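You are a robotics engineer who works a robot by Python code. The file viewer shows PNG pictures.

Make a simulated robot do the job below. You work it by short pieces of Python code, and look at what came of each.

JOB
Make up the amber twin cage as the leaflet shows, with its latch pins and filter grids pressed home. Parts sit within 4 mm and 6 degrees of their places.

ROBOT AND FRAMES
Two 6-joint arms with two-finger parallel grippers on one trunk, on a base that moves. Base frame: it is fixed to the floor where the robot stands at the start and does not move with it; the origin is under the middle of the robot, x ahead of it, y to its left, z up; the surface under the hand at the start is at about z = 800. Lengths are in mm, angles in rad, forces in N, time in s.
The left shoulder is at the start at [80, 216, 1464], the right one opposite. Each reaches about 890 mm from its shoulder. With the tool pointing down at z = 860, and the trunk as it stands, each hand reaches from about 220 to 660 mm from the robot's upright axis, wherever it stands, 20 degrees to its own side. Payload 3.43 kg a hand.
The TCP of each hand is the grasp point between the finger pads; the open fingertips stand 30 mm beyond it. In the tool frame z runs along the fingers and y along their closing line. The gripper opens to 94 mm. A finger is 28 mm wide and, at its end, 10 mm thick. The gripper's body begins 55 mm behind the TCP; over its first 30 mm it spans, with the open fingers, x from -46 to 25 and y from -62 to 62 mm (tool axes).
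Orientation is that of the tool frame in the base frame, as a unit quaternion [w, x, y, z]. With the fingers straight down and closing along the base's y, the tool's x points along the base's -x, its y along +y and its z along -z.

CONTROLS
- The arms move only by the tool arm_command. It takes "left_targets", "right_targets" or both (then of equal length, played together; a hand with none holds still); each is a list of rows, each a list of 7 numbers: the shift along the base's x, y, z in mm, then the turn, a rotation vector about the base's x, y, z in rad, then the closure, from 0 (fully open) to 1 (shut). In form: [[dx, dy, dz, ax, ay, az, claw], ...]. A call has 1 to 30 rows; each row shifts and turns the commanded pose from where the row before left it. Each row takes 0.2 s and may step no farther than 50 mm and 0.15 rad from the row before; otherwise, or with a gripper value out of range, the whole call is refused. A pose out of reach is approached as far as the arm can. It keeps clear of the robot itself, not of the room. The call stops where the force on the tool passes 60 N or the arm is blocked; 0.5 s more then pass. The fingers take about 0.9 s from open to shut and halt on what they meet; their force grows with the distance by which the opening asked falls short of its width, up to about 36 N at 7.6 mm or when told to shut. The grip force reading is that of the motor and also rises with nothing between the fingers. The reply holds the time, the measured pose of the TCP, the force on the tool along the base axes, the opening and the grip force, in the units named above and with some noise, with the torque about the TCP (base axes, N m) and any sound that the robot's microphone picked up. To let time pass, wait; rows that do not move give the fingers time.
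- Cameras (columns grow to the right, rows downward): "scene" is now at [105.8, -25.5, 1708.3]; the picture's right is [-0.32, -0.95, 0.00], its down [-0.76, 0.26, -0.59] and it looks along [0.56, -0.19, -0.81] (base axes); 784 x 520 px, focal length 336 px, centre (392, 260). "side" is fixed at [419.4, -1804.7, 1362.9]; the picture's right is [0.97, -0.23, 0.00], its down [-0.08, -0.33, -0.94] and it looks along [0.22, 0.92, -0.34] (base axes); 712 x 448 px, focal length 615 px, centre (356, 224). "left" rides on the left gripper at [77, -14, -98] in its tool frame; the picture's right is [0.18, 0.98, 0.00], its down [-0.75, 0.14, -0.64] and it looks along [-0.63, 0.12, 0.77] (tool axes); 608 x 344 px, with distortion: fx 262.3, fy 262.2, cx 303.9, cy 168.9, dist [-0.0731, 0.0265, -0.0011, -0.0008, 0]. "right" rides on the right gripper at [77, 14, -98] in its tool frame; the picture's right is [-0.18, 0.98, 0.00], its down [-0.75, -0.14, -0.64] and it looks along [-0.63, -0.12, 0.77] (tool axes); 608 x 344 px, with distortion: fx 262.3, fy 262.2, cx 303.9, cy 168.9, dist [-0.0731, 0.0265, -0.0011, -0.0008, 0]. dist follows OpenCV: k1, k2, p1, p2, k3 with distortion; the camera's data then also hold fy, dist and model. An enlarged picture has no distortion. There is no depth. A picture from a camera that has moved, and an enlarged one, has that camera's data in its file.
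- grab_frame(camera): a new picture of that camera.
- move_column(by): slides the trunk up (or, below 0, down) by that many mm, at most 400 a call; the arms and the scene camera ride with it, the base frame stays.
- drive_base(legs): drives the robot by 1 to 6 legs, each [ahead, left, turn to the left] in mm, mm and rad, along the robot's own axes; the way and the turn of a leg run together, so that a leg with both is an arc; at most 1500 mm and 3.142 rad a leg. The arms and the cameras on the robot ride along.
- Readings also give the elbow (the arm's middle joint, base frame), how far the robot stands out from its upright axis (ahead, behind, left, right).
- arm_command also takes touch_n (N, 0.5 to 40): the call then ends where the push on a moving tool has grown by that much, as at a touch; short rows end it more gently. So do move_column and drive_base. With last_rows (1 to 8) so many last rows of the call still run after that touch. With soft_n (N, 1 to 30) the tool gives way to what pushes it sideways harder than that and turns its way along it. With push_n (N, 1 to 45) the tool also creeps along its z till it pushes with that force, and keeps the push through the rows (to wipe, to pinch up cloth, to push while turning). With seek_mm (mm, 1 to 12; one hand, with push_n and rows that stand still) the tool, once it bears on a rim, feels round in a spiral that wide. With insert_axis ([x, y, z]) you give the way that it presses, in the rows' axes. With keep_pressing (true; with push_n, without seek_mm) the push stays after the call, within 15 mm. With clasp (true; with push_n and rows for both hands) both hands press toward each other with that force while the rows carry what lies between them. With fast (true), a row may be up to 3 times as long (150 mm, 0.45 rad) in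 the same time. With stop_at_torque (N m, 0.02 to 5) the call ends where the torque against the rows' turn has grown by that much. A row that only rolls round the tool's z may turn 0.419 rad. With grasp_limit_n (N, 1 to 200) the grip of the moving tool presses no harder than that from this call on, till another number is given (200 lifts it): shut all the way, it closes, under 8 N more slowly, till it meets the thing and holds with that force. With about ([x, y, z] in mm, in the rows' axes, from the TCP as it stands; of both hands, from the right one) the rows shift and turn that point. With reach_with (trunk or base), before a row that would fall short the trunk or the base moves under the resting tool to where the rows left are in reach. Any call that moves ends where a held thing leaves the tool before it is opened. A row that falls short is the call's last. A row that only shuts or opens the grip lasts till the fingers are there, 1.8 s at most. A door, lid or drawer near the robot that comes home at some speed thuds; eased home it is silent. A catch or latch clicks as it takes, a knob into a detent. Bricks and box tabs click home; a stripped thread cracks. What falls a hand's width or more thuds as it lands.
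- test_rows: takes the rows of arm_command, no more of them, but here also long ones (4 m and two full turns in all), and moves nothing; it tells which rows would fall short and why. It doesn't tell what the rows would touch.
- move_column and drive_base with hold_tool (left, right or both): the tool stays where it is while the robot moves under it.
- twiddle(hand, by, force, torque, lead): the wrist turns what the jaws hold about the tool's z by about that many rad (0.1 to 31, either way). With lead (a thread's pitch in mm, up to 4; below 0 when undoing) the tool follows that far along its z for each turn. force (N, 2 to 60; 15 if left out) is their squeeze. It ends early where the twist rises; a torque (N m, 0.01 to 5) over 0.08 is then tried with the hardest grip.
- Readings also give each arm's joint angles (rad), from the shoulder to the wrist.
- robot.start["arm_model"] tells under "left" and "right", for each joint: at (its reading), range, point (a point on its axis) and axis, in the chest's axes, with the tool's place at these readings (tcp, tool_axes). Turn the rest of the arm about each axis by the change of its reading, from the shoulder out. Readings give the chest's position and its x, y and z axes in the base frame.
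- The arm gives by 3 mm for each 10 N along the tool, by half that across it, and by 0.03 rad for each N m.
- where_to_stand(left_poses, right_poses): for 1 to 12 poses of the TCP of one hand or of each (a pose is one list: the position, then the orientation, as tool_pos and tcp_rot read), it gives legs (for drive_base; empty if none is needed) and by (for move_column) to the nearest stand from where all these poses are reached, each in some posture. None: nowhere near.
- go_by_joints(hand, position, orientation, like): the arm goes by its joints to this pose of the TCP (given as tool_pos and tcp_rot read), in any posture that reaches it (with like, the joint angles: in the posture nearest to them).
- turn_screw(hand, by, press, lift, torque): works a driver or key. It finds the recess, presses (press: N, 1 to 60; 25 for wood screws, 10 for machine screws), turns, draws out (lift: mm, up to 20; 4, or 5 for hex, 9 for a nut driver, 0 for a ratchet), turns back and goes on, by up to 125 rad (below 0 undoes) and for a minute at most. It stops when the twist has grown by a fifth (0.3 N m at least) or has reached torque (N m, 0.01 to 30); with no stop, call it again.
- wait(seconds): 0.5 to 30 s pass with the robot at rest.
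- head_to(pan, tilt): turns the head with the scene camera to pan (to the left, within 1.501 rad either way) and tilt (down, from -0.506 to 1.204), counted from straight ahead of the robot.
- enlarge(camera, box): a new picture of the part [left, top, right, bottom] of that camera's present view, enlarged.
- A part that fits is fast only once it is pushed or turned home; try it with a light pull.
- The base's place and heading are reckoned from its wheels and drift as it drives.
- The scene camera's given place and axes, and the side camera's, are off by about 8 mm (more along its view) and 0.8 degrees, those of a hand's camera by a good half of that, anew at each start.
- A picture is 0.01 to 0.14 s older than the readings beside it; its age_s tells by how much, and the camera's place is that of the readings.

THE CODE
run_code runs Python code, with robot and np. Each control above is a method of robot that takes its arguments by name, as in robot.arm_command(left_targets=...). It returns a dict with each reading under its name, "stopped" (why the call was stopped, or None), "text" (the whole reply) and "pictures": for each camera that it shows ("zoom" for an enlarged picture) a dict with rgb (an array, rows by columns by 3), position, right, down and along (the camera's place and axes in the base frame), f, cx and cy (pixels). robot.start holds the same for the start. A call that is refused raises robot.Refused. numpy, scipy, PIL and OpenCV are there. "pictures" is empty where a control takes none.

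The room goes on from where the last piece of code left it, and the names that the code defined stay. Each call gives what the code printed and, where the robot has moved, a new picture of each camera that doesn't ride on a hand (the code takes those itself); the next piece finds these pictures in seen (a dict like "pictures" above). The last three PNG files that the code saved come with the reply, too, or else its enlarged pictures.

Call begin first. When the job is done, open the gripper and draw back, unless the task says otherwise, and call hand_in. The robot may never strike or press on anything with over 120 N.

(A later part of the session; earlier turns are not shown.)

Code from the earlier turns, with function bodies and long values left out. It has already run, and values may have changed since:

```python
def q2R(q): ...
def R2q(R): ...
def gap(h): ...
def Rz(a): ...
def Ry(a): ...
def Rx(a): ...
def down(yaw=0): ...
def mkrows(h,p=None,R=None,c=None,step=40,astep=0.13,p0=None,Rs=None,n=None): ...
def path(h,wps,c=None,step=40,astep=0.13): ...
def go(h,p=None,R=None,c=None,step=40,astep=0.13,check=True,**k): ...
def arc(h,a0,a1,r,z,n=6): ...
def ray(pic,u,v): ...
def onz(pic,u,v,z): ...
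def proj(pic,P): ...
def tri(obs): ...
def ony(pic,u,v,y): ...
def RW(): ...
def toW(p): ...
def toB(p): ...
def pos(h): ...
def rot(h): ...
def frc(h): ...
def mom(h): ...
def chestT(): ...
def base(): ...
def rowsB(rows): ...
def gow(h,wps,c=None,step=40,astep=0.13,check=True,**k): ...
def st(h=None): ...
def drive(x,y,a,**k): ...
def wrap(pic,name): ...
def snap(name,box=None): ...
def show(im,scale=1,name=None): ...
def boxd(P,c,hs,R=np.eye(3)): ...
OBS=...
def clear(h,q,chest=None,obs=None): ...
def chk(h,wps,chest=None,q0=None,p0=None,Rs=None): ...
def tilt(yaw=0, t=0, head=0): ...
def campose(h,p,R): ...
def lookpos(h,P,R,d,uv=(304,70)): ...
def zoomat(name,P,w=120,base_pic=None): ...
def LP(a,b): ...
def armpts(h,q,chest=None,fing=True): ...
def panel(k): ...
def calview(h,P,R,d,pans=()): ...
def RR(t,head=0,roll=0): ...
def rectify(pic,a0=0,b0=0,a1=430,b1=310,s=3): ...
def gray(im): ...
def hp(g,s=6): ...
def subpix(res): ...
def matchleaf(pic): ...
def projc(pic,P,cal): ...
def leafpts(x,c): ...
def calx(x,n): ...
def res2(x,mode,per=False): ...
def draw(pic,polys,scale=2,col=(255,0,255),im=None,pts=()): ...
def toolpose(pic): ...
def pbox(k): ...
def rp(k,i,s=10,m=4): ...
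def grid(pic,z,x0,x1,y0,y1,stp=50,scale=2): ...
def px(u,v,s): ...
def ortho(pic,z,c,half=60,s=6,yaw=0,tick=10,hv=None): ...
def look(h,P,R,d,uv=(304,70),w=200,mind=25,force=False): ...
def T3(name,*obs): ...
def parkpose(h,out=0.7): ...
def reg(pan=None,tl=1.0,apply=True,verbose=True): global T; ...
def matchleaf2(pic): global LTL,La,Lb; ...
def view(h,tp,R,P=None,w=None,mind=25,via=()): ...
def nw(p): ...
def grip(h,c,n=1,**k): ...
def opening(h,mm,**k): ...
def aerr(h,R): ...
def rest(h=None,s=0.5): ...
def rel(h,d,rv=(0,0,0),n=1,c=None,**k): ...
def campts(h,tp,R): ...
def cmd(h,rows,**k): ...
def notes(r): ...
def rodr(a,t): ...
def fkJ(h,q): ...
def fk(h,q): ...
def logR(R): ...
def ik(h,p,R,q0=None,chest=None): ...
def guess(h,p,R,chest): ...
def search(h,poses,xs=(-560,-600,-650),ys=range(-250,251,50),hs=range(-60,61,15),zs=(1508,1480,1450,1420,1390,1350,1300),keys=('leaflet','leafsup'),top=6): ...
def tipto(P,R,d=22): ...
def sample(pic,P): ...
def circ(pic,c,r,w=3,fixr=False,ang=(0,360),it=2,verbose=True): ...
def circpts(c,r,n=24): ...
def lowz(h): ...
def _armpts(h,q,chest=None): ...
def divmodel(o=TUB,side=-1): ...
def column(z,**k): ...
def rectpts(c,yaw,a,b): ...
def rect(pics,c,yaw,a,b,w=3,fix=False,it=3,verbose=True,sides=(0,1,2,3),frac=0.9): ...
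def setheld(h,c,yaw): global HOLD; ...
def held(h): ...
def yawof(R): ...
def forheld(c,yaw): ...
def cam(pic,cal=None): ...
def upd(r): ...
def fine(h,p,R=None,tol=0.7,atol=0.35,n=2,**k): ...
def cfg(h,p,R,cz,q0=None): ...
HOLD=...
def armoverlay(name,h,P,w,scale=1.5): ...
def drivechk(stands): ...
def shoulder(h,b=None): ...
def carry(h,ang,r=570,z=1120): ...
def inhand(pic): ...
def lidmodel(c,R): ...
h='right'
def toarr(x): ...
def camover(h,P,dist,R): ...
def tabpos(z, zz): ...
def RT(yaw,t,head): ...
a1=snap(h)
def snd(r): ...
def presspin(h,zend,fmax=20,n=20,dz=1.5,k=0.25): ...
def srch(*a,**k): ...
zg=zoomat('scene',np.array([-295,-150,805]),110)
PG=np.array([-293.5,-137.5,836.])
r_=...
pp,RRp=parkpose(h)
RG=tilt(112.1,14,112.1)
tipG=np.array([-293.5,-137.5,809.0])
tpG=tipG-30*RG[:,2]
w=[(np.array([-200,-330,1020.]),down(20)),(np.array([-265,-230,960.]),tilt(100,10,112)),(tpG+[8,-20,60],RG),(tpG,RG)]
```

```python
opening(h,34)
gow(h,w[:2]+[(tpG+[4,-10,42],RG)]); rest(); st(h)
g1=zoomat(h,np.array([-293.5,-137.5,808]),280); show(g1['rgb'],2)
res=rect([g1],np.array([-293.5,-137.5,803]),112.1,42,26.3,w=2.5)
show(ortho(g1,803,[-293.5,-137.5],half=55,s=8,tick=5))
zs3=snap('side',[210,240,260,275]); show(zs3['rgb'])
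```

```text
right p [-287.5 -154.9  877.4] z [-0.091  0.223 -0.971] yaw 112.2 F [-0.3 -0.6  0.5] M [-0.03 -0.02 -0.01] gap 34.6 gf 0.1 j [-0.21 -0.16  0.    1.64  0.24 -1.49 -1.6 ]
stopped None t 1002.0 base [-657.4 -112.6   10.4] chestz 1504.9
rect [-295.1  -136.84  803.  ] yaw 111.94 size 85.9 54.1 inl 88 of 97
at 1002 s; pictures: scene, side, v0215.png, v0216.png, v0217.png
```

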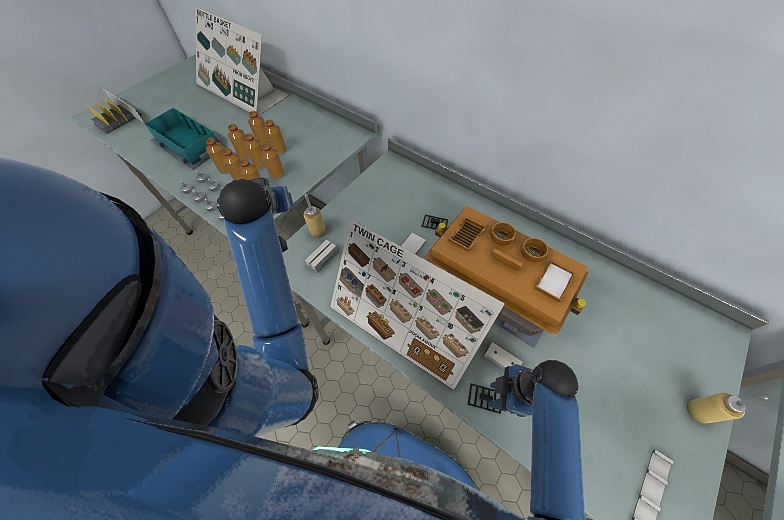

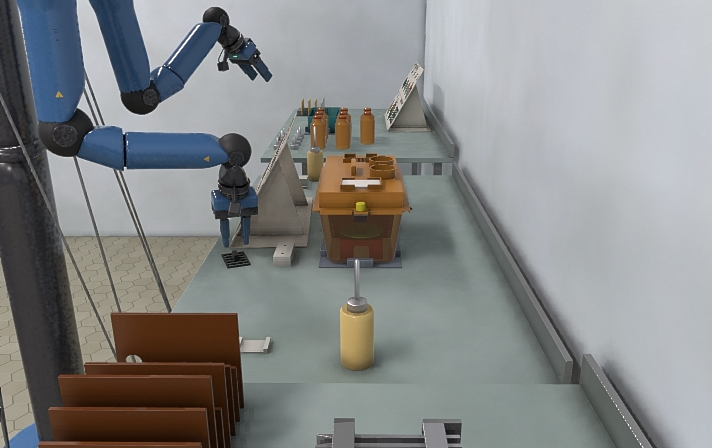

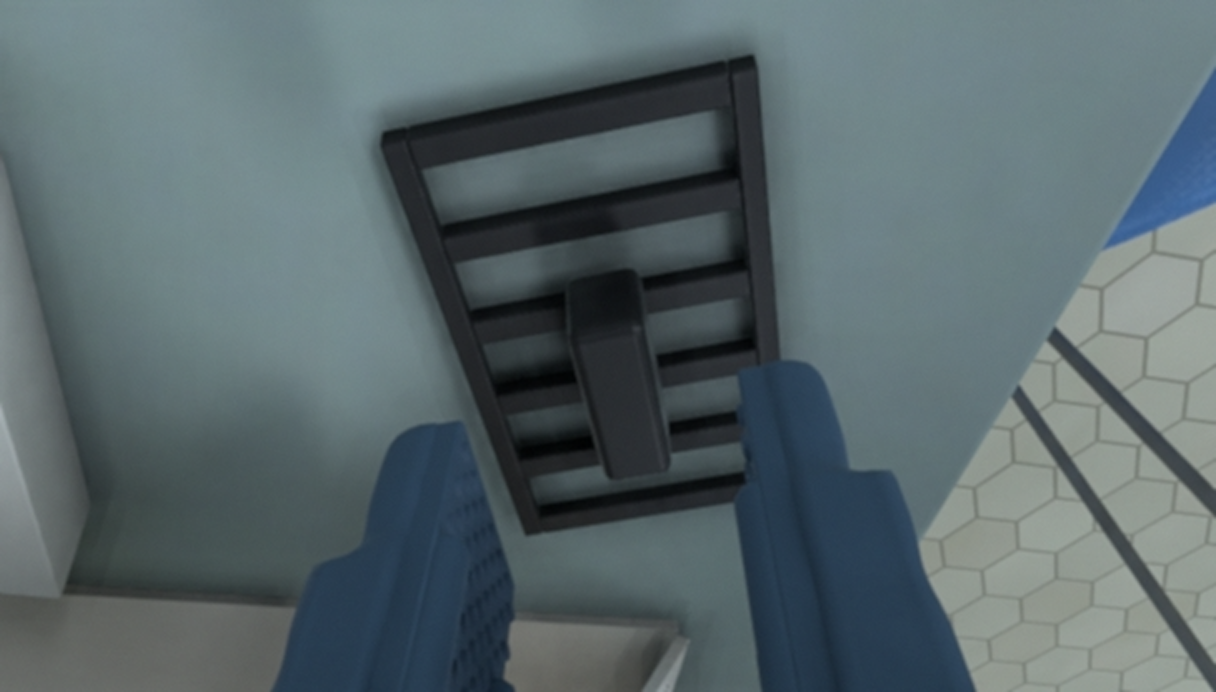

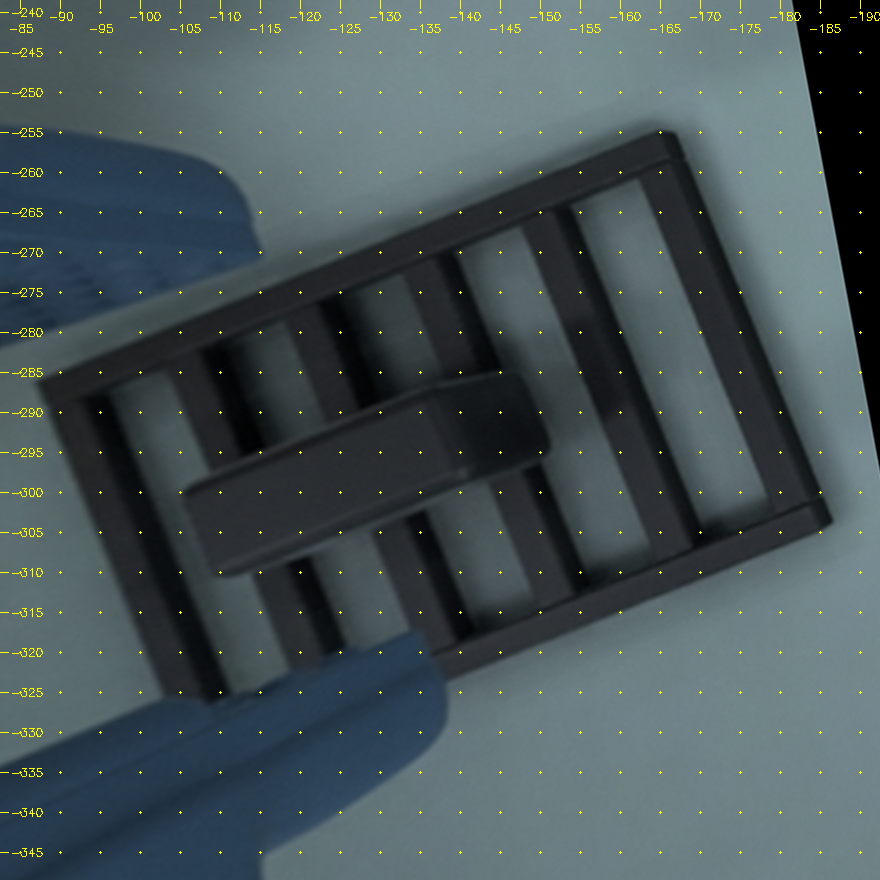

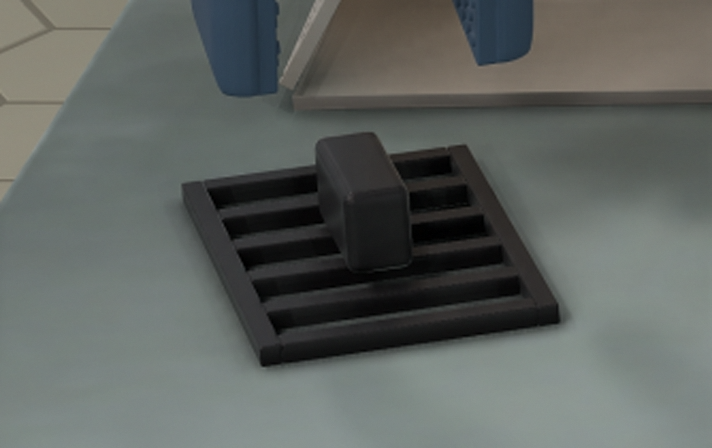

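```python
GC=np.array([-295.2,-136.6,800.]); RG=tilt(111.95,14,111.95)
dl=np.array([np.cos(np.radians(111.95)),np.sin(np.radians(111.95)),0])
tipG=GC+dl*1.0+[0,0,808.8-800]; tpG=tipG-30*RG[:,2]-0.7*RG[:,1]
go(h,tpG+[0,0,15],RG); go(h,tpG,RG,touch_n=3); rest(); st(h)
grip(h,1,grasp_limit_n=200); rest(); st(h)
g2=zoomat(h,np.array([-293.5,-137.5,808]),330); show(g2['rgb'],2)
res=rect([g2],np.array([-295.2,-136.6,804]),112,42,27,w=2.5)
show(ortho(g2,804,[-295.2,-136.6],half=55,s=8,tick=5,yaw=111.95))
zs3=snap('side',[210,235,260,270]); show(zs3['rgb'])
```

```text
right p [-292.1 -143.3  837.9] z [-0.089  0.222 -0.971] yaw 111.7 F [ 0.2 -0.3 -0.2] M [ 0.    0.   -0.02] gap 34.6 gf 0.1 j [-0.25 -0.13  0.    1.48  0.25 -1.35 -1.58]
stopped None t 1004.2 base [-657.4 -112.6   10.4] chestz 1504.9
right p [-292.9 -143.3  838.6] z [-0.087  0.226 -0.97 ] yaw 111.6 F [ 0.3 -0.2  0.3] M [ 0.04 -0.03 -0.01] gap 10.7 gf 36.0 j [-0.25 -0.13  0.    1.49  0.25 -1.35 -1.58]
stopped None t 1005.5 base [-657.4 -112.6   10.4] chestz 1504.9
rect [-295.79 -137.95  804.  ] yaw 111.81 size 85.6 53.8 inl 76 of 88
at 1005 s; pictures: scene, side, v0218.png, v0219.png, v0220.png
```

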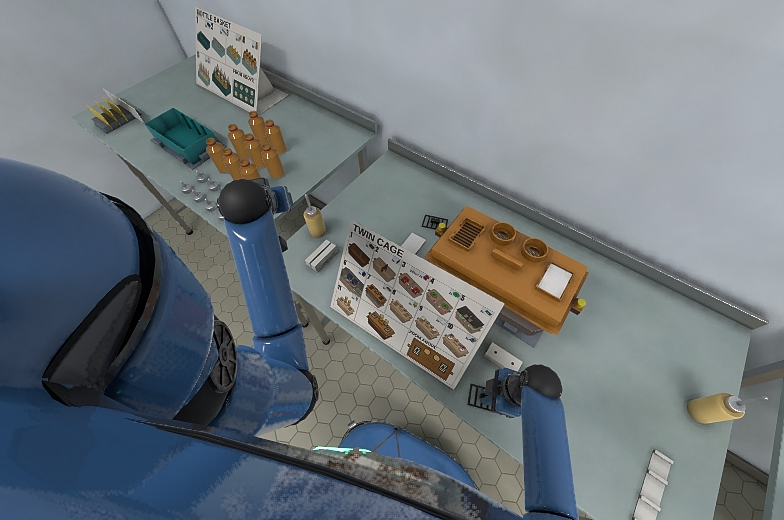

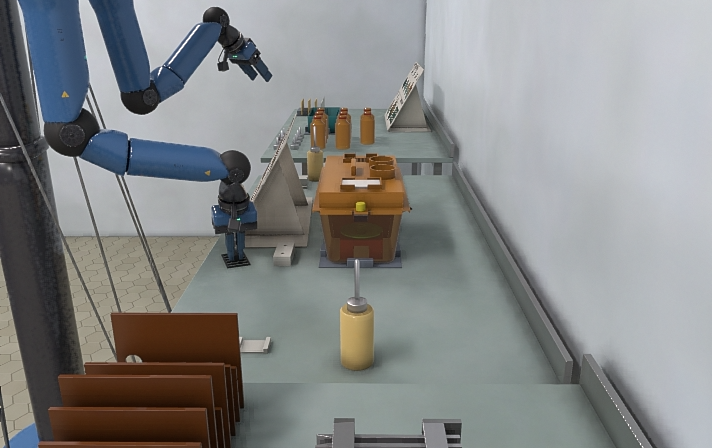

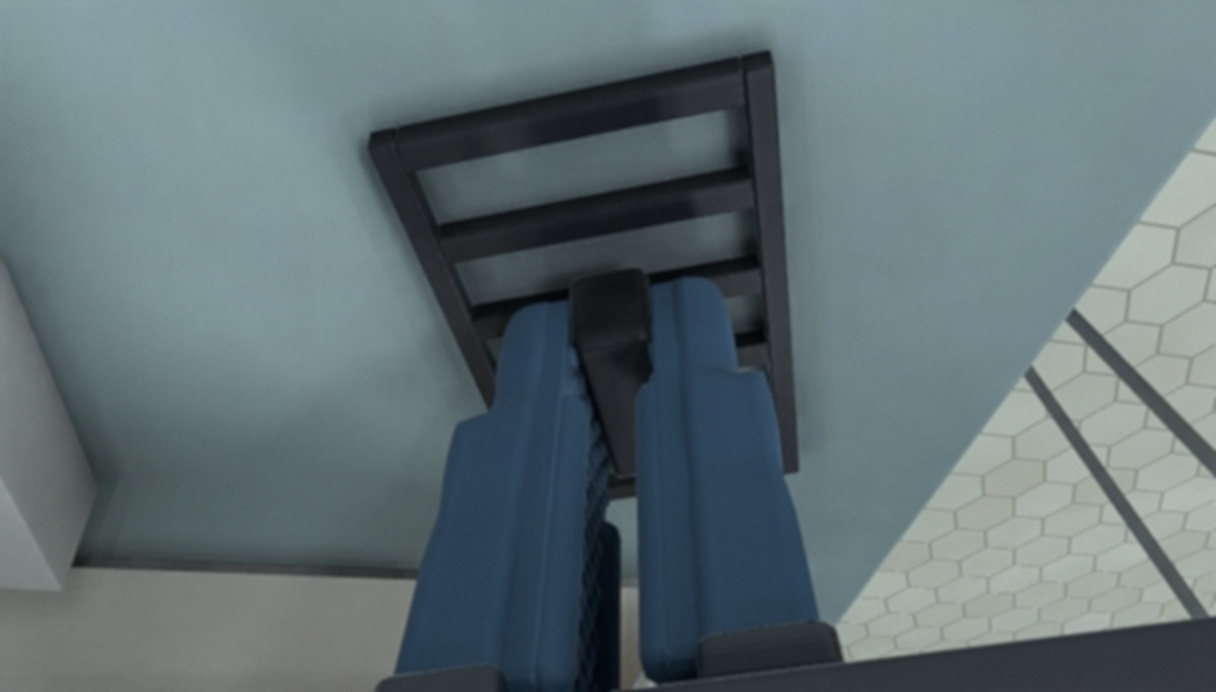

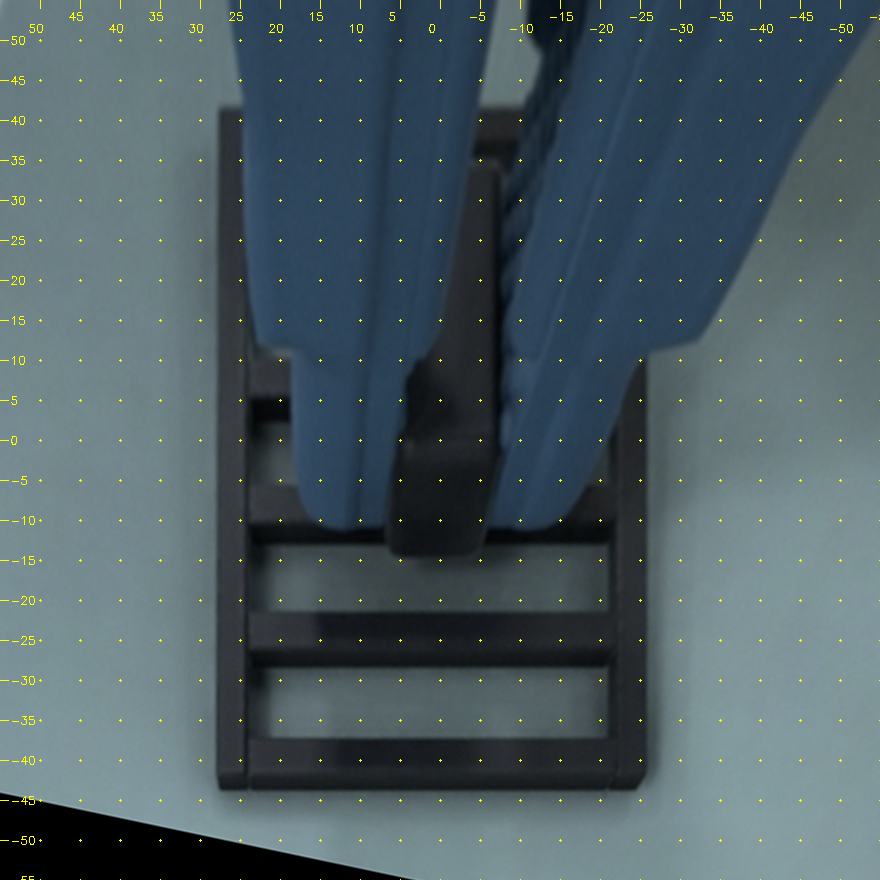

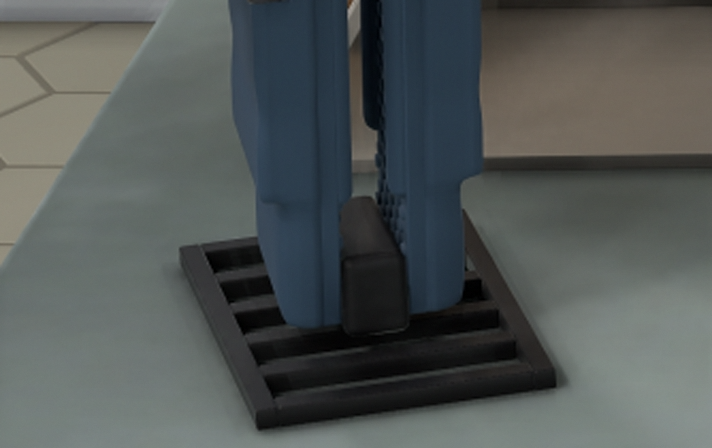

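```python
nn=np.array([-dl[1],dl[0],0])
setheld(h,GC+0.2*dl+0.95*nn,111.85)
import copy
HOLDR=copy.deepcopy(HOLD)
rel(h,[2,-5,30],n=2); st(h)
pp,RRp=parkpose(h)
w=[(np.array([-265,-230,960.]),tilt(100,10,112)),(np.array([-200,-330,1020.]),down(20)),(pp,RRp)]
print(chk(h,w)); gow(h,w); st(h)
# left items
zl=zoomat('scene',np.array([50,290,805]),120); show(zl['rgb'])
PL=np.array([-20,290,831.5]); GL=np.array([115,285,836.])
print(drivechk([(-600,60,0),(-560,185,-20)]))
```

```text
held [ 2.29  0.68 39.22]
right p [-291.  -148.3  869.1] z [-0.089  0.222 -0.971] yaw 111.7 F [-1.2  0.  -0.7] M [-0.   -0.03  0.01] gap 10.7 gf 36.1 j [-0.23 -0.15  0.    1.61  0.24 -1.45 -1.57]
stopped None t 1006.2 base [-657.4 -112.6   10.4] chestz 1504.9
(0.0, {'leaflet': 53, 'table': 55}, array([ 0.7 ,  0.05,  0.  ,  2.25,  0.  , -1.55, -0.  ]))
right p [-147.  -538.1 1179.5] z [ 0.595 -0.344 -0.726] yaw -30.0 F [0.2 0.1 0. ] M [ 0.01  0.   -0.02] gap 10.7 gf 35.8 j [ 0.7   0.04  0.    2.26 -0.   -1.54  0.  ]
stopped None t 1011.6 base [-657.4 -112.6   10.4] chestz 1504.9
{}
at 1012 s; pictures: scene, side, v0221.png
```

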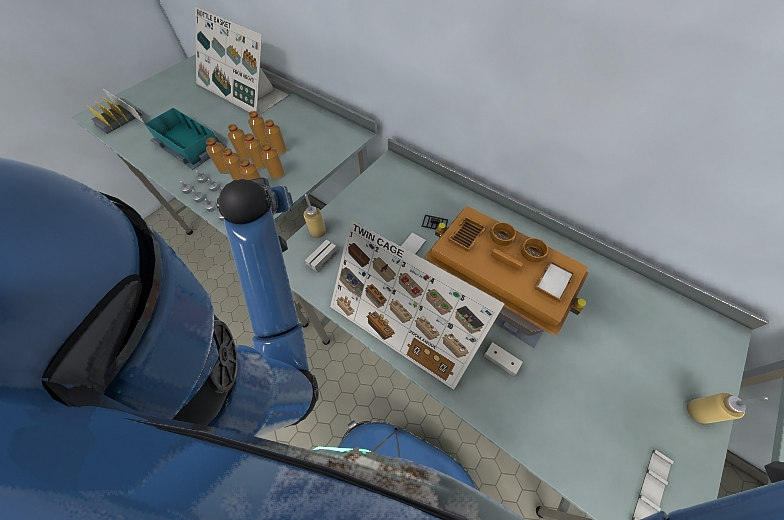

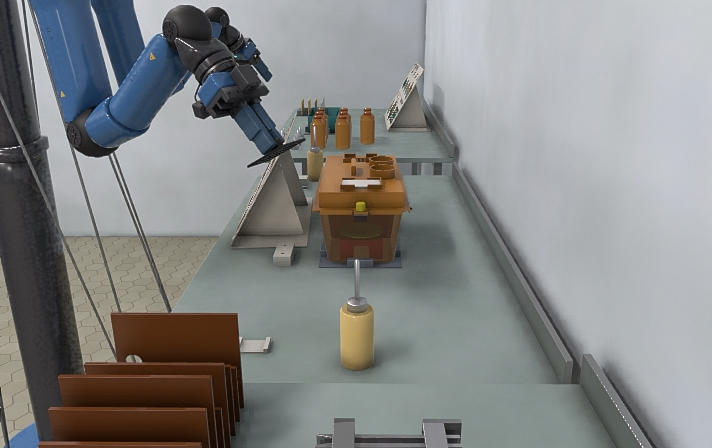

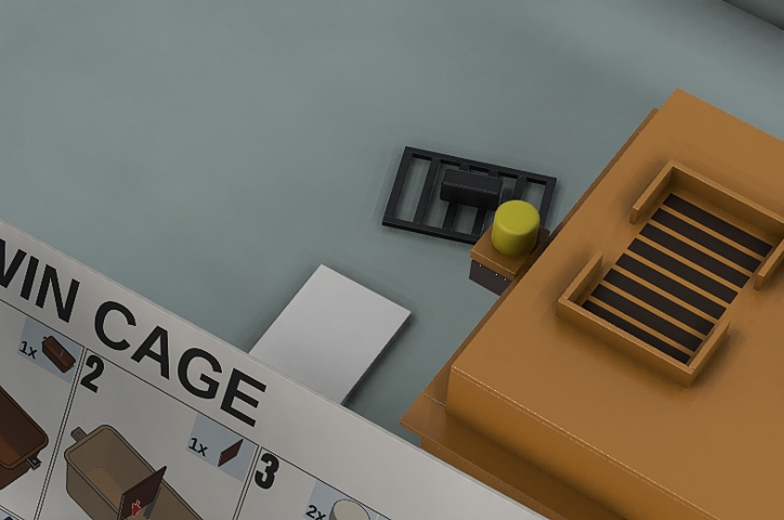

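```python
a=onz(zl,322,264,805); b=onz(zl,411,312,805); c_=onz(zl,343,403,805); print(a,b,c_)
d=b-c_; yawL=np.degrees(np.arctan2(d[1],d[0])); print(yawL)
PLc=(a+b)/2-43*d/np.linalg.norm(d); print(PLc)
g=[onz(zl,405,147,803),onz(zl,557,178,803),onz(zl,383,224,803)]; print(g)
GLc=(g[1]+g[2])/2; d=g[0]-g[1]; yawG=np.degrees(np.arctan2(d[1],d[0])); print(GLc,yawG)
OBS['tabs']=([0,0,943],[15,215,20],np.eye(3))
PL=np.r_[PLc[:2],831.5]; GL=np.r_[GLc[:2],835.]
for poses in ([(PL,down(yawL)),(PL+[0,0,200],down(yawL)),(np.array([0,123,1021.]),down(0))],[(GL,down(yawG-180)),(GL+[0,0,200],down(yawG-180))]):
    r_=srch('left',poses,xs=(-557,-590),ys=(100,150,185,210),hs=(-45,-35,-25,-15,0),keys=('leaflet','leafsup','tub','tabs'))
    print(r_[:12])
```

```text
[ 27.15929719 319.4256921  805.        ] [ 29.23757226 264.51839538 805.        ] [-37.74397579 260.57411867 805.        ]
3.3700286957797476
[-14.72720599 289.44432365 805.        ]
[array([120.0580878 , 329.62148145, 803.        ]), array([150.66912239, 251.53173894, 803.        ]), array([ 69.32136114, 309.38024208, 803.        ])]
[109.99524177 280.45599051 803.        ] 111.40508755028883
[(13, -557, 210, 0, [1508, 1508, 1508]), (11, -590, 210, 0, [1480, 1508, 1508]), (7, -557, 185, 0, [1508, 1508, 1508]), (2, -590, 185, 0, [1480, 1508, 1508]), (1, -557, 150, 0, [1508, 1508, 1508])]
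[(30, -557, 100, -15, [1450, 1508]), (30, -557, 150, -15, [1450, 1508]), (30, -557, 185, -15, [1450, 1508]), (30, -557, 100, -25, [1480, 1508]), (30, -557, 150, -25, [1480, 1508]), (30, -557, 185, -25, [1480, 1508]), (30, -557, 210, -25, [1480, 1508]), (30, -557, 100, -35, [1508, 1508]), (30, -557, 150, -35, [1508, 1508]), (30, -557, 185, -35, [1508, 1508]), (30, -557, 210, -35, [1508, 1508]), (30, -590, 100, -25, [1450, 1508])]
at 1012 s; pictures: none, as the robot has not moved
```

```python
def scan(h,poses,xs,ys,hs,zs,keys):
    out=[]
    import itertools
    for x,y,hd,cz in itertools.product(xs,ys,hs,zs):
        pass
r_=srch('left',[(PL,down(yawL)),(PL+[0,0,60],down(yawL)),(PL+[0,0,200],down(yawL))],xs=(-560,-590,-620,-650,-680),ys=(0,60,120,170,210),hs=(-45,-30,-15,0,15),keys=('leaflet','leafsup'))
print(r_[:14])
r_=srch('left',[(PL,down(yawL))],xs=(-560,-590,-620,-650,-680),ys=(0,60,120,170,210),hs=(-45,-30,-15,0,15),keys=('leaflet','leafsup'))
print(r_[:14])
```

```text
[(16, -560, 210, 0, [1508, 1508, 1508]), (18, -680, 170, -30, [1508, 1508, 1508]), (17, -680, 120, -30, [1508, 1508, 1508]), (15, -620, 210, -15, [1508, 1508, 1508]), (11, -590, 210, 0, [1480, 1508, 1508]), (11, -620, 0, -15, [1508, 1508, 1508]), (9, -650, 210, -15, [1480, 1508, 1508]), (6, -560, 170, 0, [1508, 1508, 1508]), (9, -650, 0, -30, [1508, 1508, 1508]), (6, -620, 170, -15, [1508, 1508, 1508]), (6, -650, 0, -15, [1480, 1508, 1508]), (3, -620, 60, -15, [1508, 1508, 1508]), (6, -680, 60, -45, [1508, 1508, 1508]), (1, -560, 0, 0, [1508, 1508, 1508])]
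[(16, -560, 210, 0, [1508]), (18, -680, 170, -30, [1508]), (17, -680, 120, -30, [1508]), (15, -620, 210, -15, [1508]), (11, -590, 210, 0, [1480]), (11, -620, 0, -15, [1508]), (9, -650, 210, -15, [1480]), (6, -560, 170, 0, [1508]), (9, -650, 0, -30, [1508]), (6, -620, 170, -15, [1508]), (6, -650, 0, -15, [1480]), (3, -620, 60, -15, [1508]), (6, -680, 60, -45, [1508]), (1, -560, 0, 0, [1508])]
at 1012 s; pictures: none, as the robot has not moved
```

```python
dl=np.array([np.cos(np.radians(yawL)),np.sin(np.radians(yawL)),0])
for yaw in (yawL,yawL+180):
  for t in (15,25):
    R=tilt(yaw,t,yawL+180); tp=np.r_[PLc[:2],807.]-30*R[:,2]
    r_=srch('left',[(tp,R),(tp+[0,0,60],R)],xs=(-557,-580,-610),ys=(60,120,170,210),hs=(-45,-35,-25,-15,0),keys=('leaflet','leafsup'))
    print(round(yaw),t,np.round(R[:,2],2),r_[:6])
```

```text
3 15 [-0.26 -0.02 -0.97] [(20, -557, 210, -15, [1508, 1508]), (17, -580, 210, -15, [1480, 1508]), (16, -557, 170, -15, [1508, 1508]), (17, -610, 60, -35, [1508, 1508]), (13, -557, 60, -15, [1508, 1508]), (13, -557, 120, -15, [1508, 1508])]
3 25 [-0.42 -0.02 -0.91] [(49, -580, 120, -25, [1480, 1508]), (38, -610, 120, -45, [1480, 1508]), (31, -557, 210, -25, [1480, 1508]), (32, -580, 60, -35, [1480, 1508]), (31, -557, 60, -35, [1508, 1508]), (28, -557, 60, -25, [1480, 1508])]
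183 15 [-0.26 -0.02 -0.97] [(20, -557, 210, -15, [1508, 1508]), (17, -580, 210, -15, [1480, 1508]), (3, -580, 60, -45, [1508, 1508])]
183 25 [-0.42 -0.02 -0.91] []
at 1012 s; pictures: none, as the robot has not moved
```

```python
for t in (0,20,25,30):
    R=tilt(yawL,t,yawL+180); tp=np.r_[PLc[:2],801+14*np.sin(np.radians(t))]-30*R[:,2]
    r_=srch('left',[(tp,R)],xs=range(-555,-690,-10),ys=(180,210),hs=(-30,-20,-10),zs=(1505,),keys=('leaflet','leafsup'))
    print(t,np.round(tp),r_[:6])
```

```text
0 [-15. 289. 831.] [(19, -615, 180, -10, [1505]), (16, -605, 210, -10, [1505]), (17, -645, 210, -20, [1505]), (13, -675, 210, -30, [1505]), (11, -645, 180, -20, [1505]), (8, -605, 180, -10, [1505])]
20 [ -4. 290. 834.] [(47, -555, 210, -20, [1505]), (41, -585, 210, -30, [1505]), (39, -555, 180, -20, [1505]), (36, -585, 180, -30, [1505]), (31, -575, 210, -30, [1505]), (27, -575, 180, -30, [1505])]
25 [ -2. 290. 834.] [(62, -565, 210, -30, [1505]), (56, -565, 180, -30, [1505]), (50, -555, 210, -30, [1505]), (45, -555, 180, -30, [1505])]
30 [  0. 290. 834.] []
at 1012 s; pictures: none, as the robot has not moved
```

```python
print(drivechk([(-610,60,0),(-560,200,-30)]))
drive(-610,60,0); drive(-560,200,-30); reg(); h='left'; st(h)
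RP=tilt(yawL,25,yawL+180)
tipP=np.r_[PLc[:2],806.2]+dl*(-4.7); tpP=tipP-30*RP[:,2]
w=[(np.array([60,330,1100.]),down(0)),(tpP+[0,10,150],tilt(yawL,10,yawL+180)),(tpP+[0,0,50],RP),(tpP,RP)]
for i in range(1,5): print(chk(h,w[:i]))
```

```text
{'lleaflet': 69}
drove [-606.    60.3   -0.8] None
drove [-556.1  196.1  -30.6] None
reg n 249 shift [ 3.62 -3.59 -1.07] rms 0.16
left p [  61.4  425.6 1177.9] z [ 0.668  0.127 -0.733] yaw 10.6 F [-0.8 -0.4  0.9] M [0.02 0.01 0.  ] gap 57.9 gf 0.1 j [ 0.7   0.05  0.    2.25 -0.   -1.55  0.  ]
stopped None t 1019.2 base [-560.7  193.7  -29.5] chestz 1503.9
(37.4, {'leaflet': 55}, array([ 0.49,  0.34,  0.  ,  1.77,  0.  , -2.01,  0.03]))
(37.4, {'leaflet': 19, 'tub': 52, 'top': 44, 'tabs': 21}, array([ 0.42,  0.18,  0.  ,  1.61,  0.03, -1.96,  0.17]))
(37.4, {'leaflet': 14, 'table': 53, 'tub': 38, 'top': 37, 'tabs': 14}, array([ 0.41,  0.38,  0.  ,  0.94,  0.07, -1.76,  0.16]))
(37.4, {'leaflet': 14, 'table': 3, 'tub': 38, 'top': 37, 'tabs': 14}, array([ 0.41,  0.51,  0.  ,  0.55,  0.07, -1.49,  0.14]))
at 1019 s; pictures: scene, side, 1748_zoom.png
```

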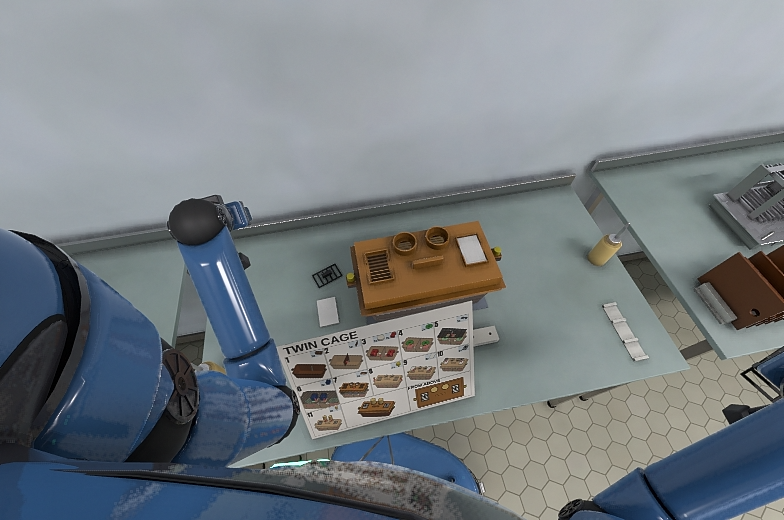

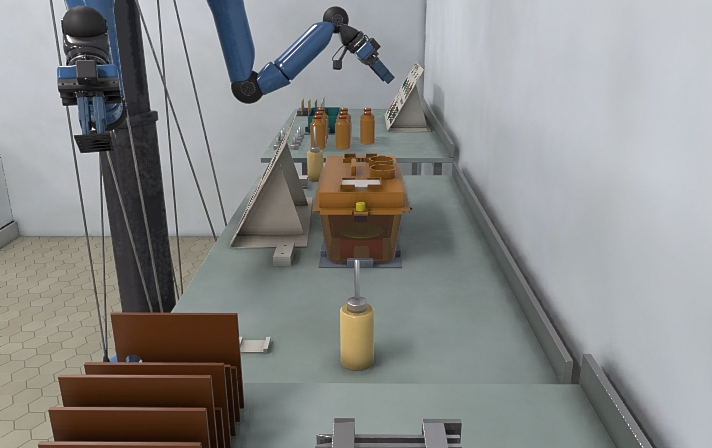

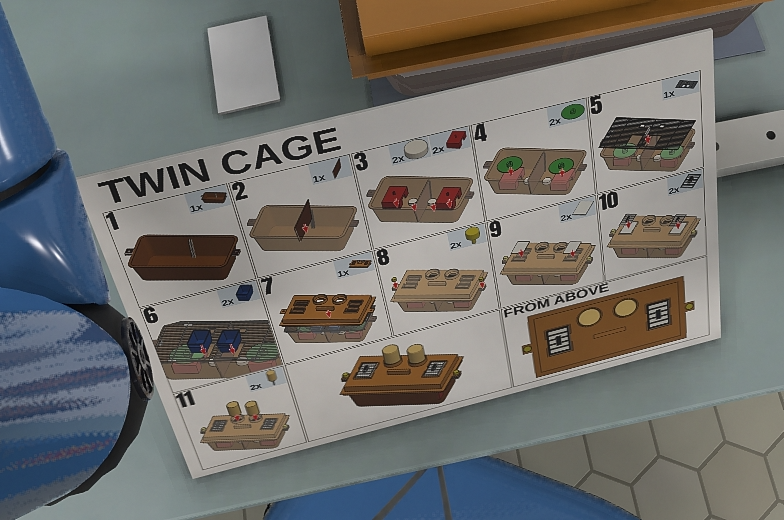

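```python
for t in (0,12,25):
    R=tilt(yawL,t,yawL+180); print('tilt',t)
    for z_ in (1080,1040,1000,960,920,880,850):
        row=[]
        for u_ in (0,30,60,90,120,150,180):
            e,cl,q=chk(h,[(np.array([u_,315.,z_]),R)],p0=np.array([u_,315.,z_+1]),Rs=R) if False else (None,None,None)
            e,q,cl=cfg(h,np.array([u_,315.,z_]),R,1504)
            row.append('  --' if e>1 else '%4d'%min(cl.get('leaflet',60),60))
        print(z_,' '.join(row))
```

```text
tilt 0
1080   --   --   --   59   60   60   60
1040   35   39   47   56   60   60   60
1000   21   26   35   49   60   60   60
960    9   11   25   41   60   60   60
920   -3   -2   15   35   60   60   60
880  -14  -13    8   34   60   60   --
850  -22  -19    7   40   60   --   --
tilt 12
1080   --   --   --   --   --   60   60
1040   --   --   --   --   60   60   60
1000   --   39   55   60   60   60   60
960   15   29   50   60   60   60   --
920    3   22   45   60   60   --   --
880   -6   19   48   60   --   --   --
850  -10   21   59   --   --   --   --
tilt 25
1080   --   --   --   --   --   60   --
1040   --   --   --   --   60   60   --
1000   --   --   --   60   60   --   --
960   --   59   60   60   --   --   --
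920   31   60   60   --   --   --   --
880   33   60   --   --   --   --   --
850   43   --   --   --   --   --   --
at 1019 s; pictures: none, as the robot has not moved
```

```python
opening(h,70)
WP=[(np.array([150,340,1085.]),down(yawL)),(np.array([120,322,1020.]),tilt(yawL,15,yawL+180)),(np.array([60,315,950.]),RP),(np.array([24,296,885.]),RP)]
print(chk(h,WP)); print(chk(h,WP+[(np.array([8,291,858.]),RP),(tpP,RP)]))
gow(h,WP); rest(); st(h)
p1=snap(h); show(p1['rgb'],2)
zp1=zoomat(h,np.r_[PLc[:2],805],330)
res=rect([zp1],np.r_[PLc[:2],805],yawL,43,28,w=3)
show(ortho(zp1,805,PLc[:2],half=55,s=8,tick=5))
```

```text
(0.0, {'leaflet': 55, 'table': 55, 'tub': 44, 'top': 43, 'tabs': 29}, array([ 0.43,  0.51,  0.  ,  0.74,  0.06, -1.68,  0.14]))
(0.0, {'leaflet': 47, 'table': 3, 'tub': 38, 'top': 37, 'tabs': 15}, array([ 0.41,  0.51,  0.  ,  0.55,  0.07, -1.49,  0.14]))
left p [ 22.8 298.3 885.1] z [-0.423 -0.025 -0.906] yaw 3.1 F [ 0.6 -0.   0.4] M [ 0.03  0.01 -0.01] gap 70.1 gf 0.1 j [ 0.44  0.5   0.    0.75  0.06 -1.69  0.13]
stopped None t 1024.1 base [-560.7  193.7  -29.5] chestz 1503.9
rect [-16.38 291.43 805.  ] yaw 2.62 size 85.6 55.6 inl 100 of 100
at 1024 s; pictures: scene, side, v0222.png, v0223.png
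```

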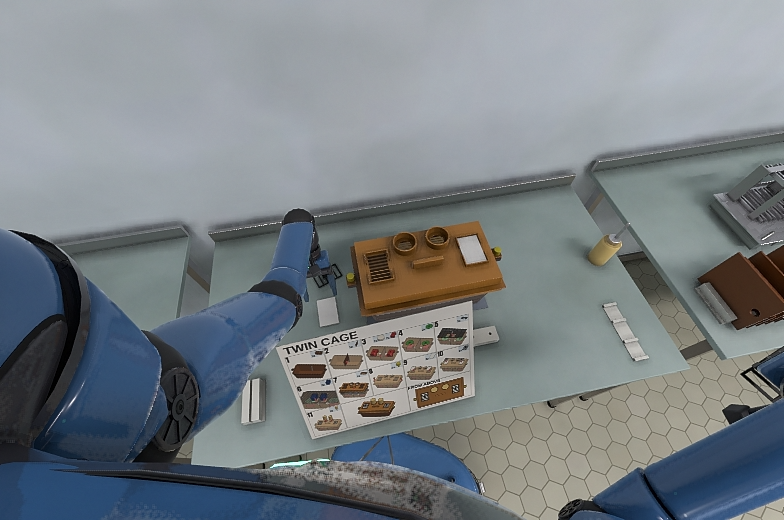

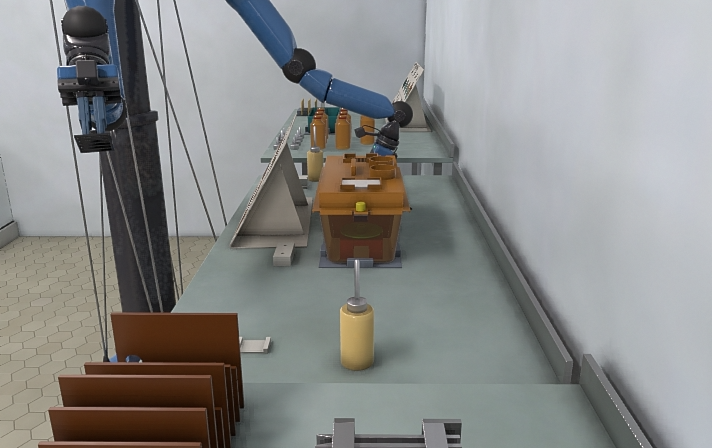

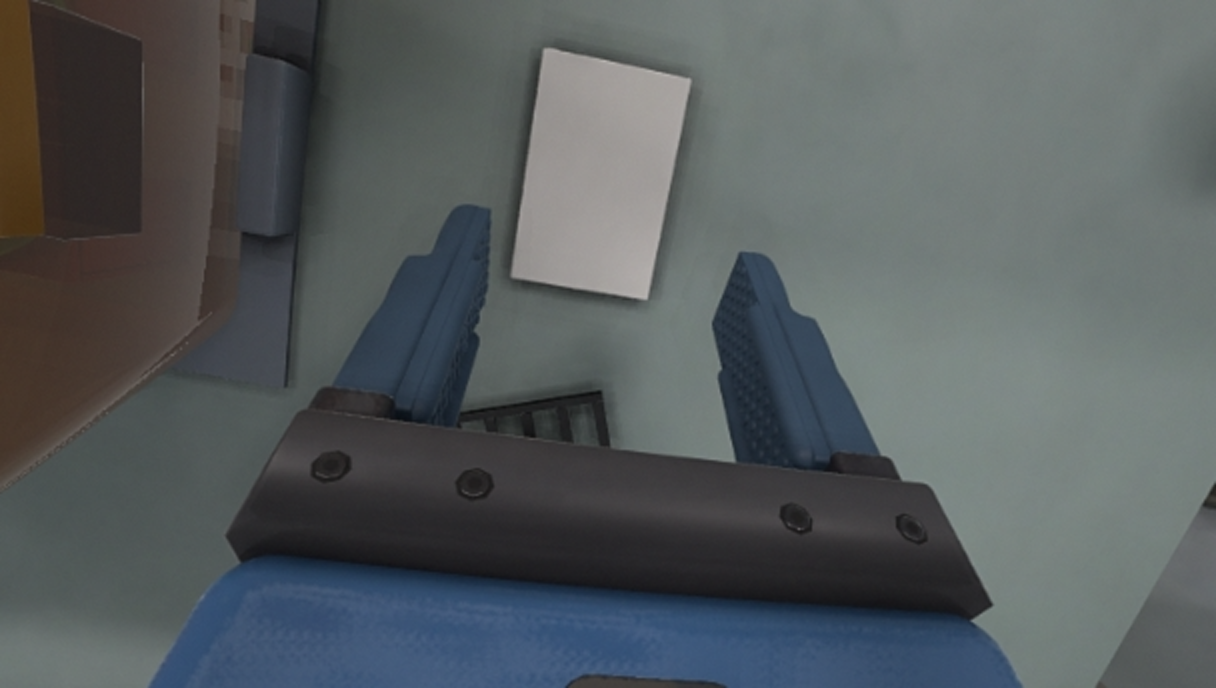

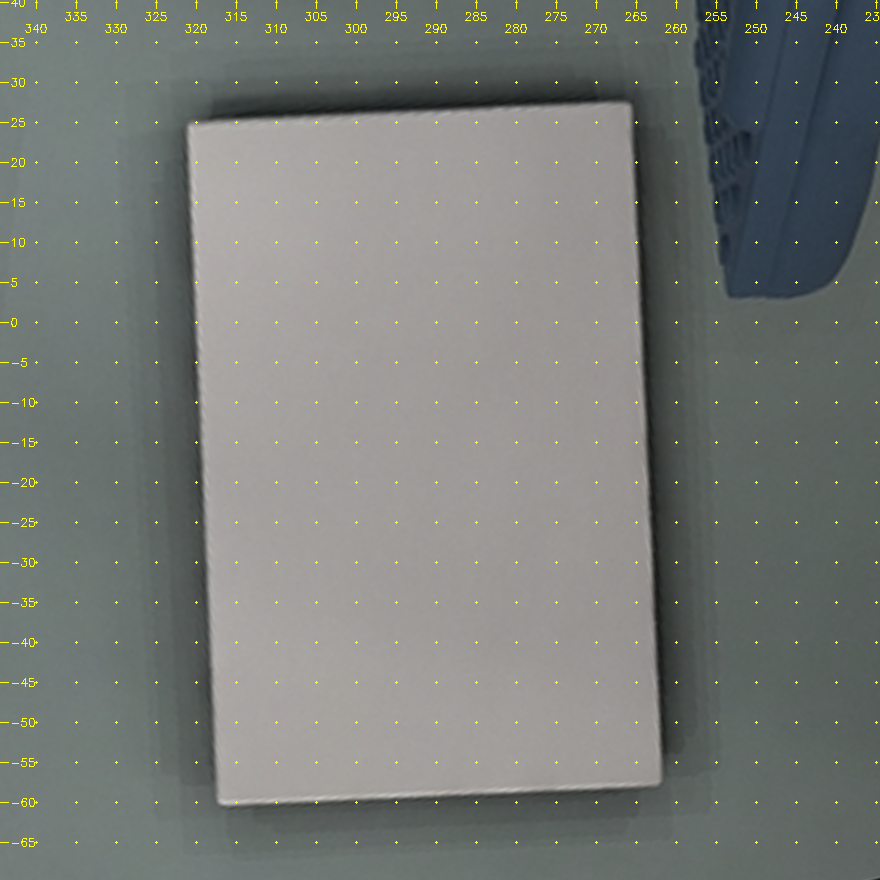

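```python
PLc=np.array([-16.4,291.4,805.]); yawL=2.62
dl=np.array([np.cos(np.radians(yawL)),np.sin(np.radians(yawL)),0])
RP=tilt(yawL,25,yawL+180)
tipP=np.r_[PLc[:2],806.0]+dl*(-4.3); tpP=tipP-30*RP[:,2]-0.6*RP[:,1]
gow(h,[(np.array([8,291,858.]),RP),(tpP+[0,0,7],RP)]); rest(); st(h)
zp1=zoomat(h,PLc,380); res=rect([zp1],PLc,yawL,43,28,w=3)
err=(res[0]-PLc)-(pos(h)-(tpP+[0,0,7])); err[2]=0; print(err)
r=rel(h,[err[0],err[1],0]); r=rel(h,[0,0,-11],n=11,touch_n=2.5); rest(); st(h); print(tpP)
```

```text
left p [ -6.7 290.8 840.2] z [-0.423 -0.025 -0.906] yaw 3.1 F [ 0.8 -0.5 -0.1] M [-0.04  0.01  0.02] gap 70.1 gf 0.1 j [ 0.41  0.48  0.    0.64  0.07 -1.54  0.14]
stopped None t 1025.5 base [-560.7  193.7  -29.5] chestz 1503.9
rect [-15.06 291.83 805.  ] yaw 2.7 size 85.7 55.6 inl 100 of 100
[0.07866679 0.86519974 0.        ]
  >> stopped in row 10 (left hand): the force on the tool changed by as much as was asked; 
left p [ -6.7 291.8 832.8] z [-0.423 -0.023 -0.906] yaw 3.2 F [0.2 0.4 1.4] M [ 0.06  0.01 -0.03] gap 70.1 gf 0.1 j [ 0.42  0.52  0.    0.54  0.07 -1.49  0.14]
stopped None t 1028.9 base [-560.7  193.7  -29.5] chestz 1503.9
[ -8.00278344 291.18362479 833.18923361]
at 1029 s; pictures: scene, side, 1762_zoom.png
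```

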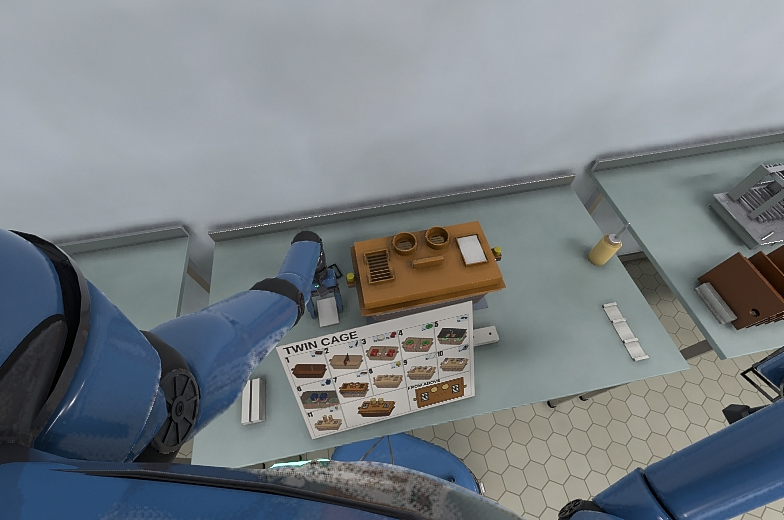

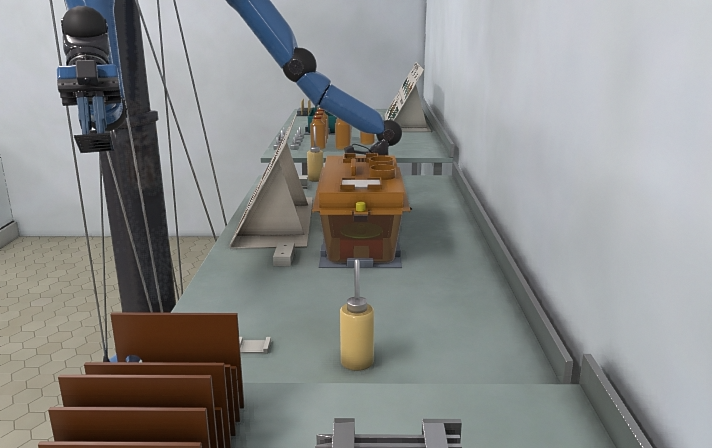

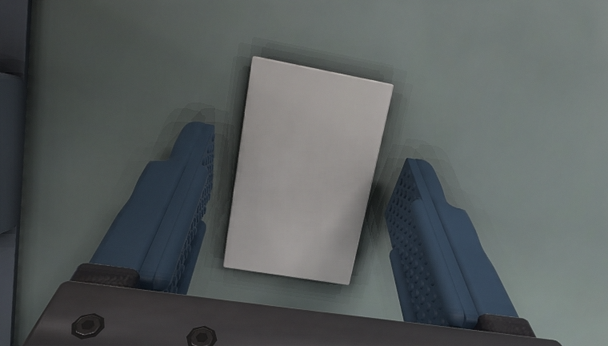

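```python
rel(h,[0,0,1.5],rv=(0,0,-0.3)); rest(); st(h)
grip(h,1,grasp_limit_n=18); rest(); st(h)
zp1=zoomat(h,PLc,380); res=rect([zp1],PLc+[1,0.5,0],yawL,43,28,w=3)
setheld(h,res[0]-[0,0,5],res[1])
rel(h,[8,0,22],n=2); rest(); st(h)
c,Rh=held(h); zp2=zoomat(h,c+[0,0,5],380); res=rect([zp2],c+[0,0,5],yawL,43,28,w=3); print(c)
show(zp2['rgb'],1.5)
```

```text
left p [ -7.  291.2 834.2] z [-0.422 -0.019 -0.907] yaw 2.7 F [ 0.2  0.1 -0.4] M [-0.04 -0.02  0.  ] gap 70.1 gf 0.0 j [ 0.41  0.51  0.    0.55  0.06 -1.5   0.13]
stopped None t 1030.0 base [-560.7  193.7  -29.5] chestz 1503.9
left p [ -6.1 292.4 834.2] z [-0.422 -0.019 -0.907] yaw 2.7 F [-0.1  0.7  1.1] M [-0.01 -0.01  0.01] gap 55.0 gf 16.3 j [ 0.42  0.51  0.    0.56  0.06 -1.5   0.13]
stopped None t 1031.7 base [-560.7  193.7  -29.5] chestz 1503.9
rect [-15.52 292.57 805.  ] yaw 2.96 size 85.5 55.5 inl 98 of 100
held [-5.92  0.6  34.98]
left p [  1.3 291.5 856.3] z [-0.422 -0.019 -0.907] yaw 2.7 F [ 0.2  1.  -0.1] M [ 0.   -0.01  0.01] gap 55.0 gf 16.2 j [ 0.42  0.47  0.    0.7   0.06 -1.61  0.14]
stopped None t 1033.1 base [-560.7  193.7  -29.5] chestz 1503.9
rect [ -7.63 291.99 827.06] yaw 3.04 size 86.1 55.8 inl 95 of 100
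[ -8.13149308 291.71227383 822.06166645]
at 1033 s; pictures: scene, side, v0224.png
```

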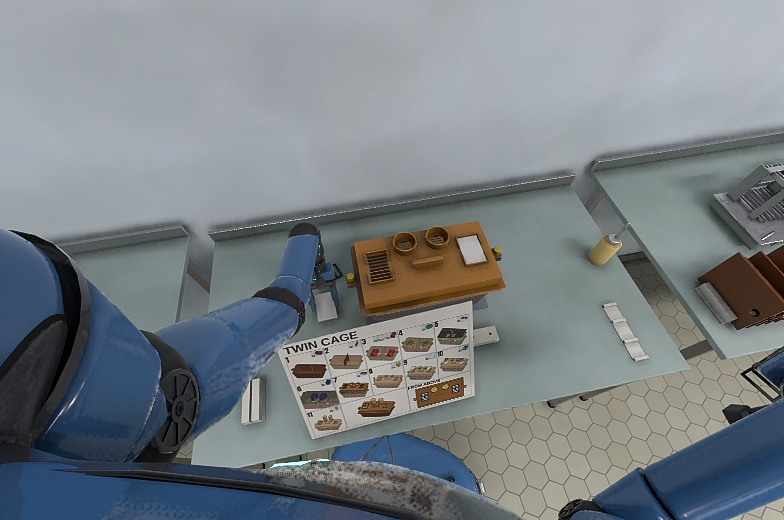

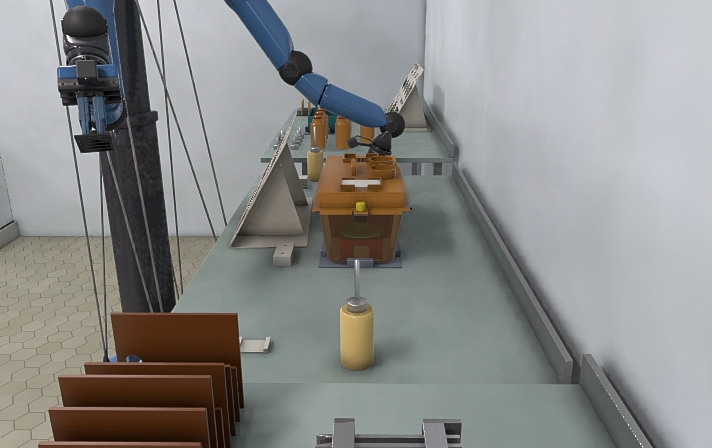

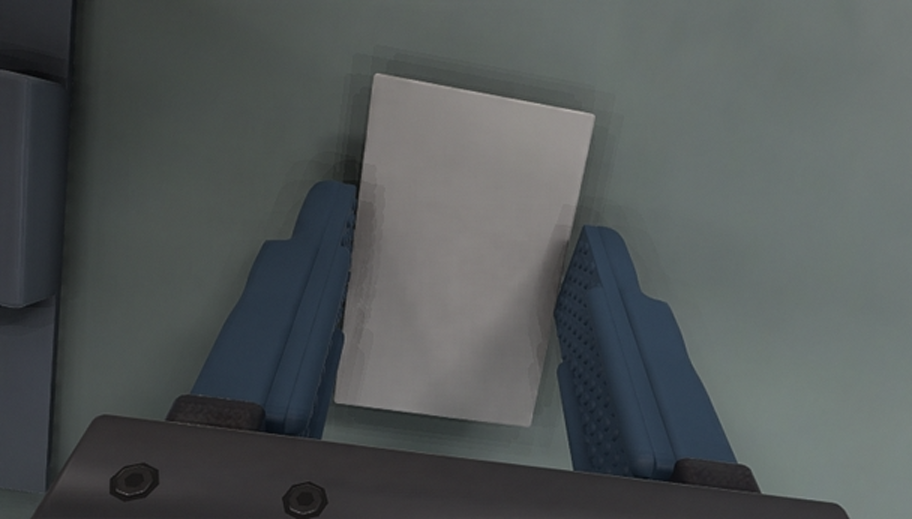

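```python
back=[(np.array([24,298,885.]),RP),(np.array([60,318,950.]),RP),(np.array([120,325,1020.]),tilt(yawL,15,yawL+180)),(np.array([150,330,1080.]),down(yawL))]
print(chk(h,back)); gow(h,back); st(h)
HOLD['R']=HOLD['R']@Rz(180)
tp,R=forheld(np.array([-1.0,122.8,1012.]),0.6); print(tp,np.round(R,2))
w=[(np.array([130,280,1085.]),down(-80)),(np.array([80,220,1085.]),tilt(-150,12,0)),(tp+[0,25,15],R),(tp,R)]
print(chk(h,w)); print(chk(h,w+[(tp-[0,0,32],R)]))
```

```text
(0.0, {'leaflet': 54, 'table': 41, 'tub': 42, 'top': 41, 'tabs': 22}, array([ 0.49,  0.56,  0.  ,  1.34,  0.  , -1.9 ,  0.07]))
left p [ 149.7  330.2 1079.1] z [ 0.  0. -1.] yaw 2.6 F [0.4 0.2 0.2] M [-0.01  0.01  0.03] gap 55.0 gf 16.3 j [ 0.49  0.56  0.    1.34  0.   -1.9   0.08]
stopped None t 1035.4 base [-560.7  193.7  -29.5] chestz 1503.9
[ -10.40899387  123.36084741 1046.21122014] [[ 0.91  0.01  0.42]
 [ 0.01 -1.    0.  ]
 [ 0.42  0.   -0.91]]
(0.0, {'leaflet': 46, 'top': 26, 'rings': 18, 'tabs': 53}, array([-0.14,  0.06,  0.  ,  1.91, -0.26, -1.61, -2.54]))
(0.0, {'leaflet': 45, 'tub': 42, 'top': -6, 'rings': 9, 'tabs': 21}, array([-0.14,  0.04,  0.  ,  1.83, -0.26, -1.51, -2.51]))
at 1035 s; pictures: scene, side
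```

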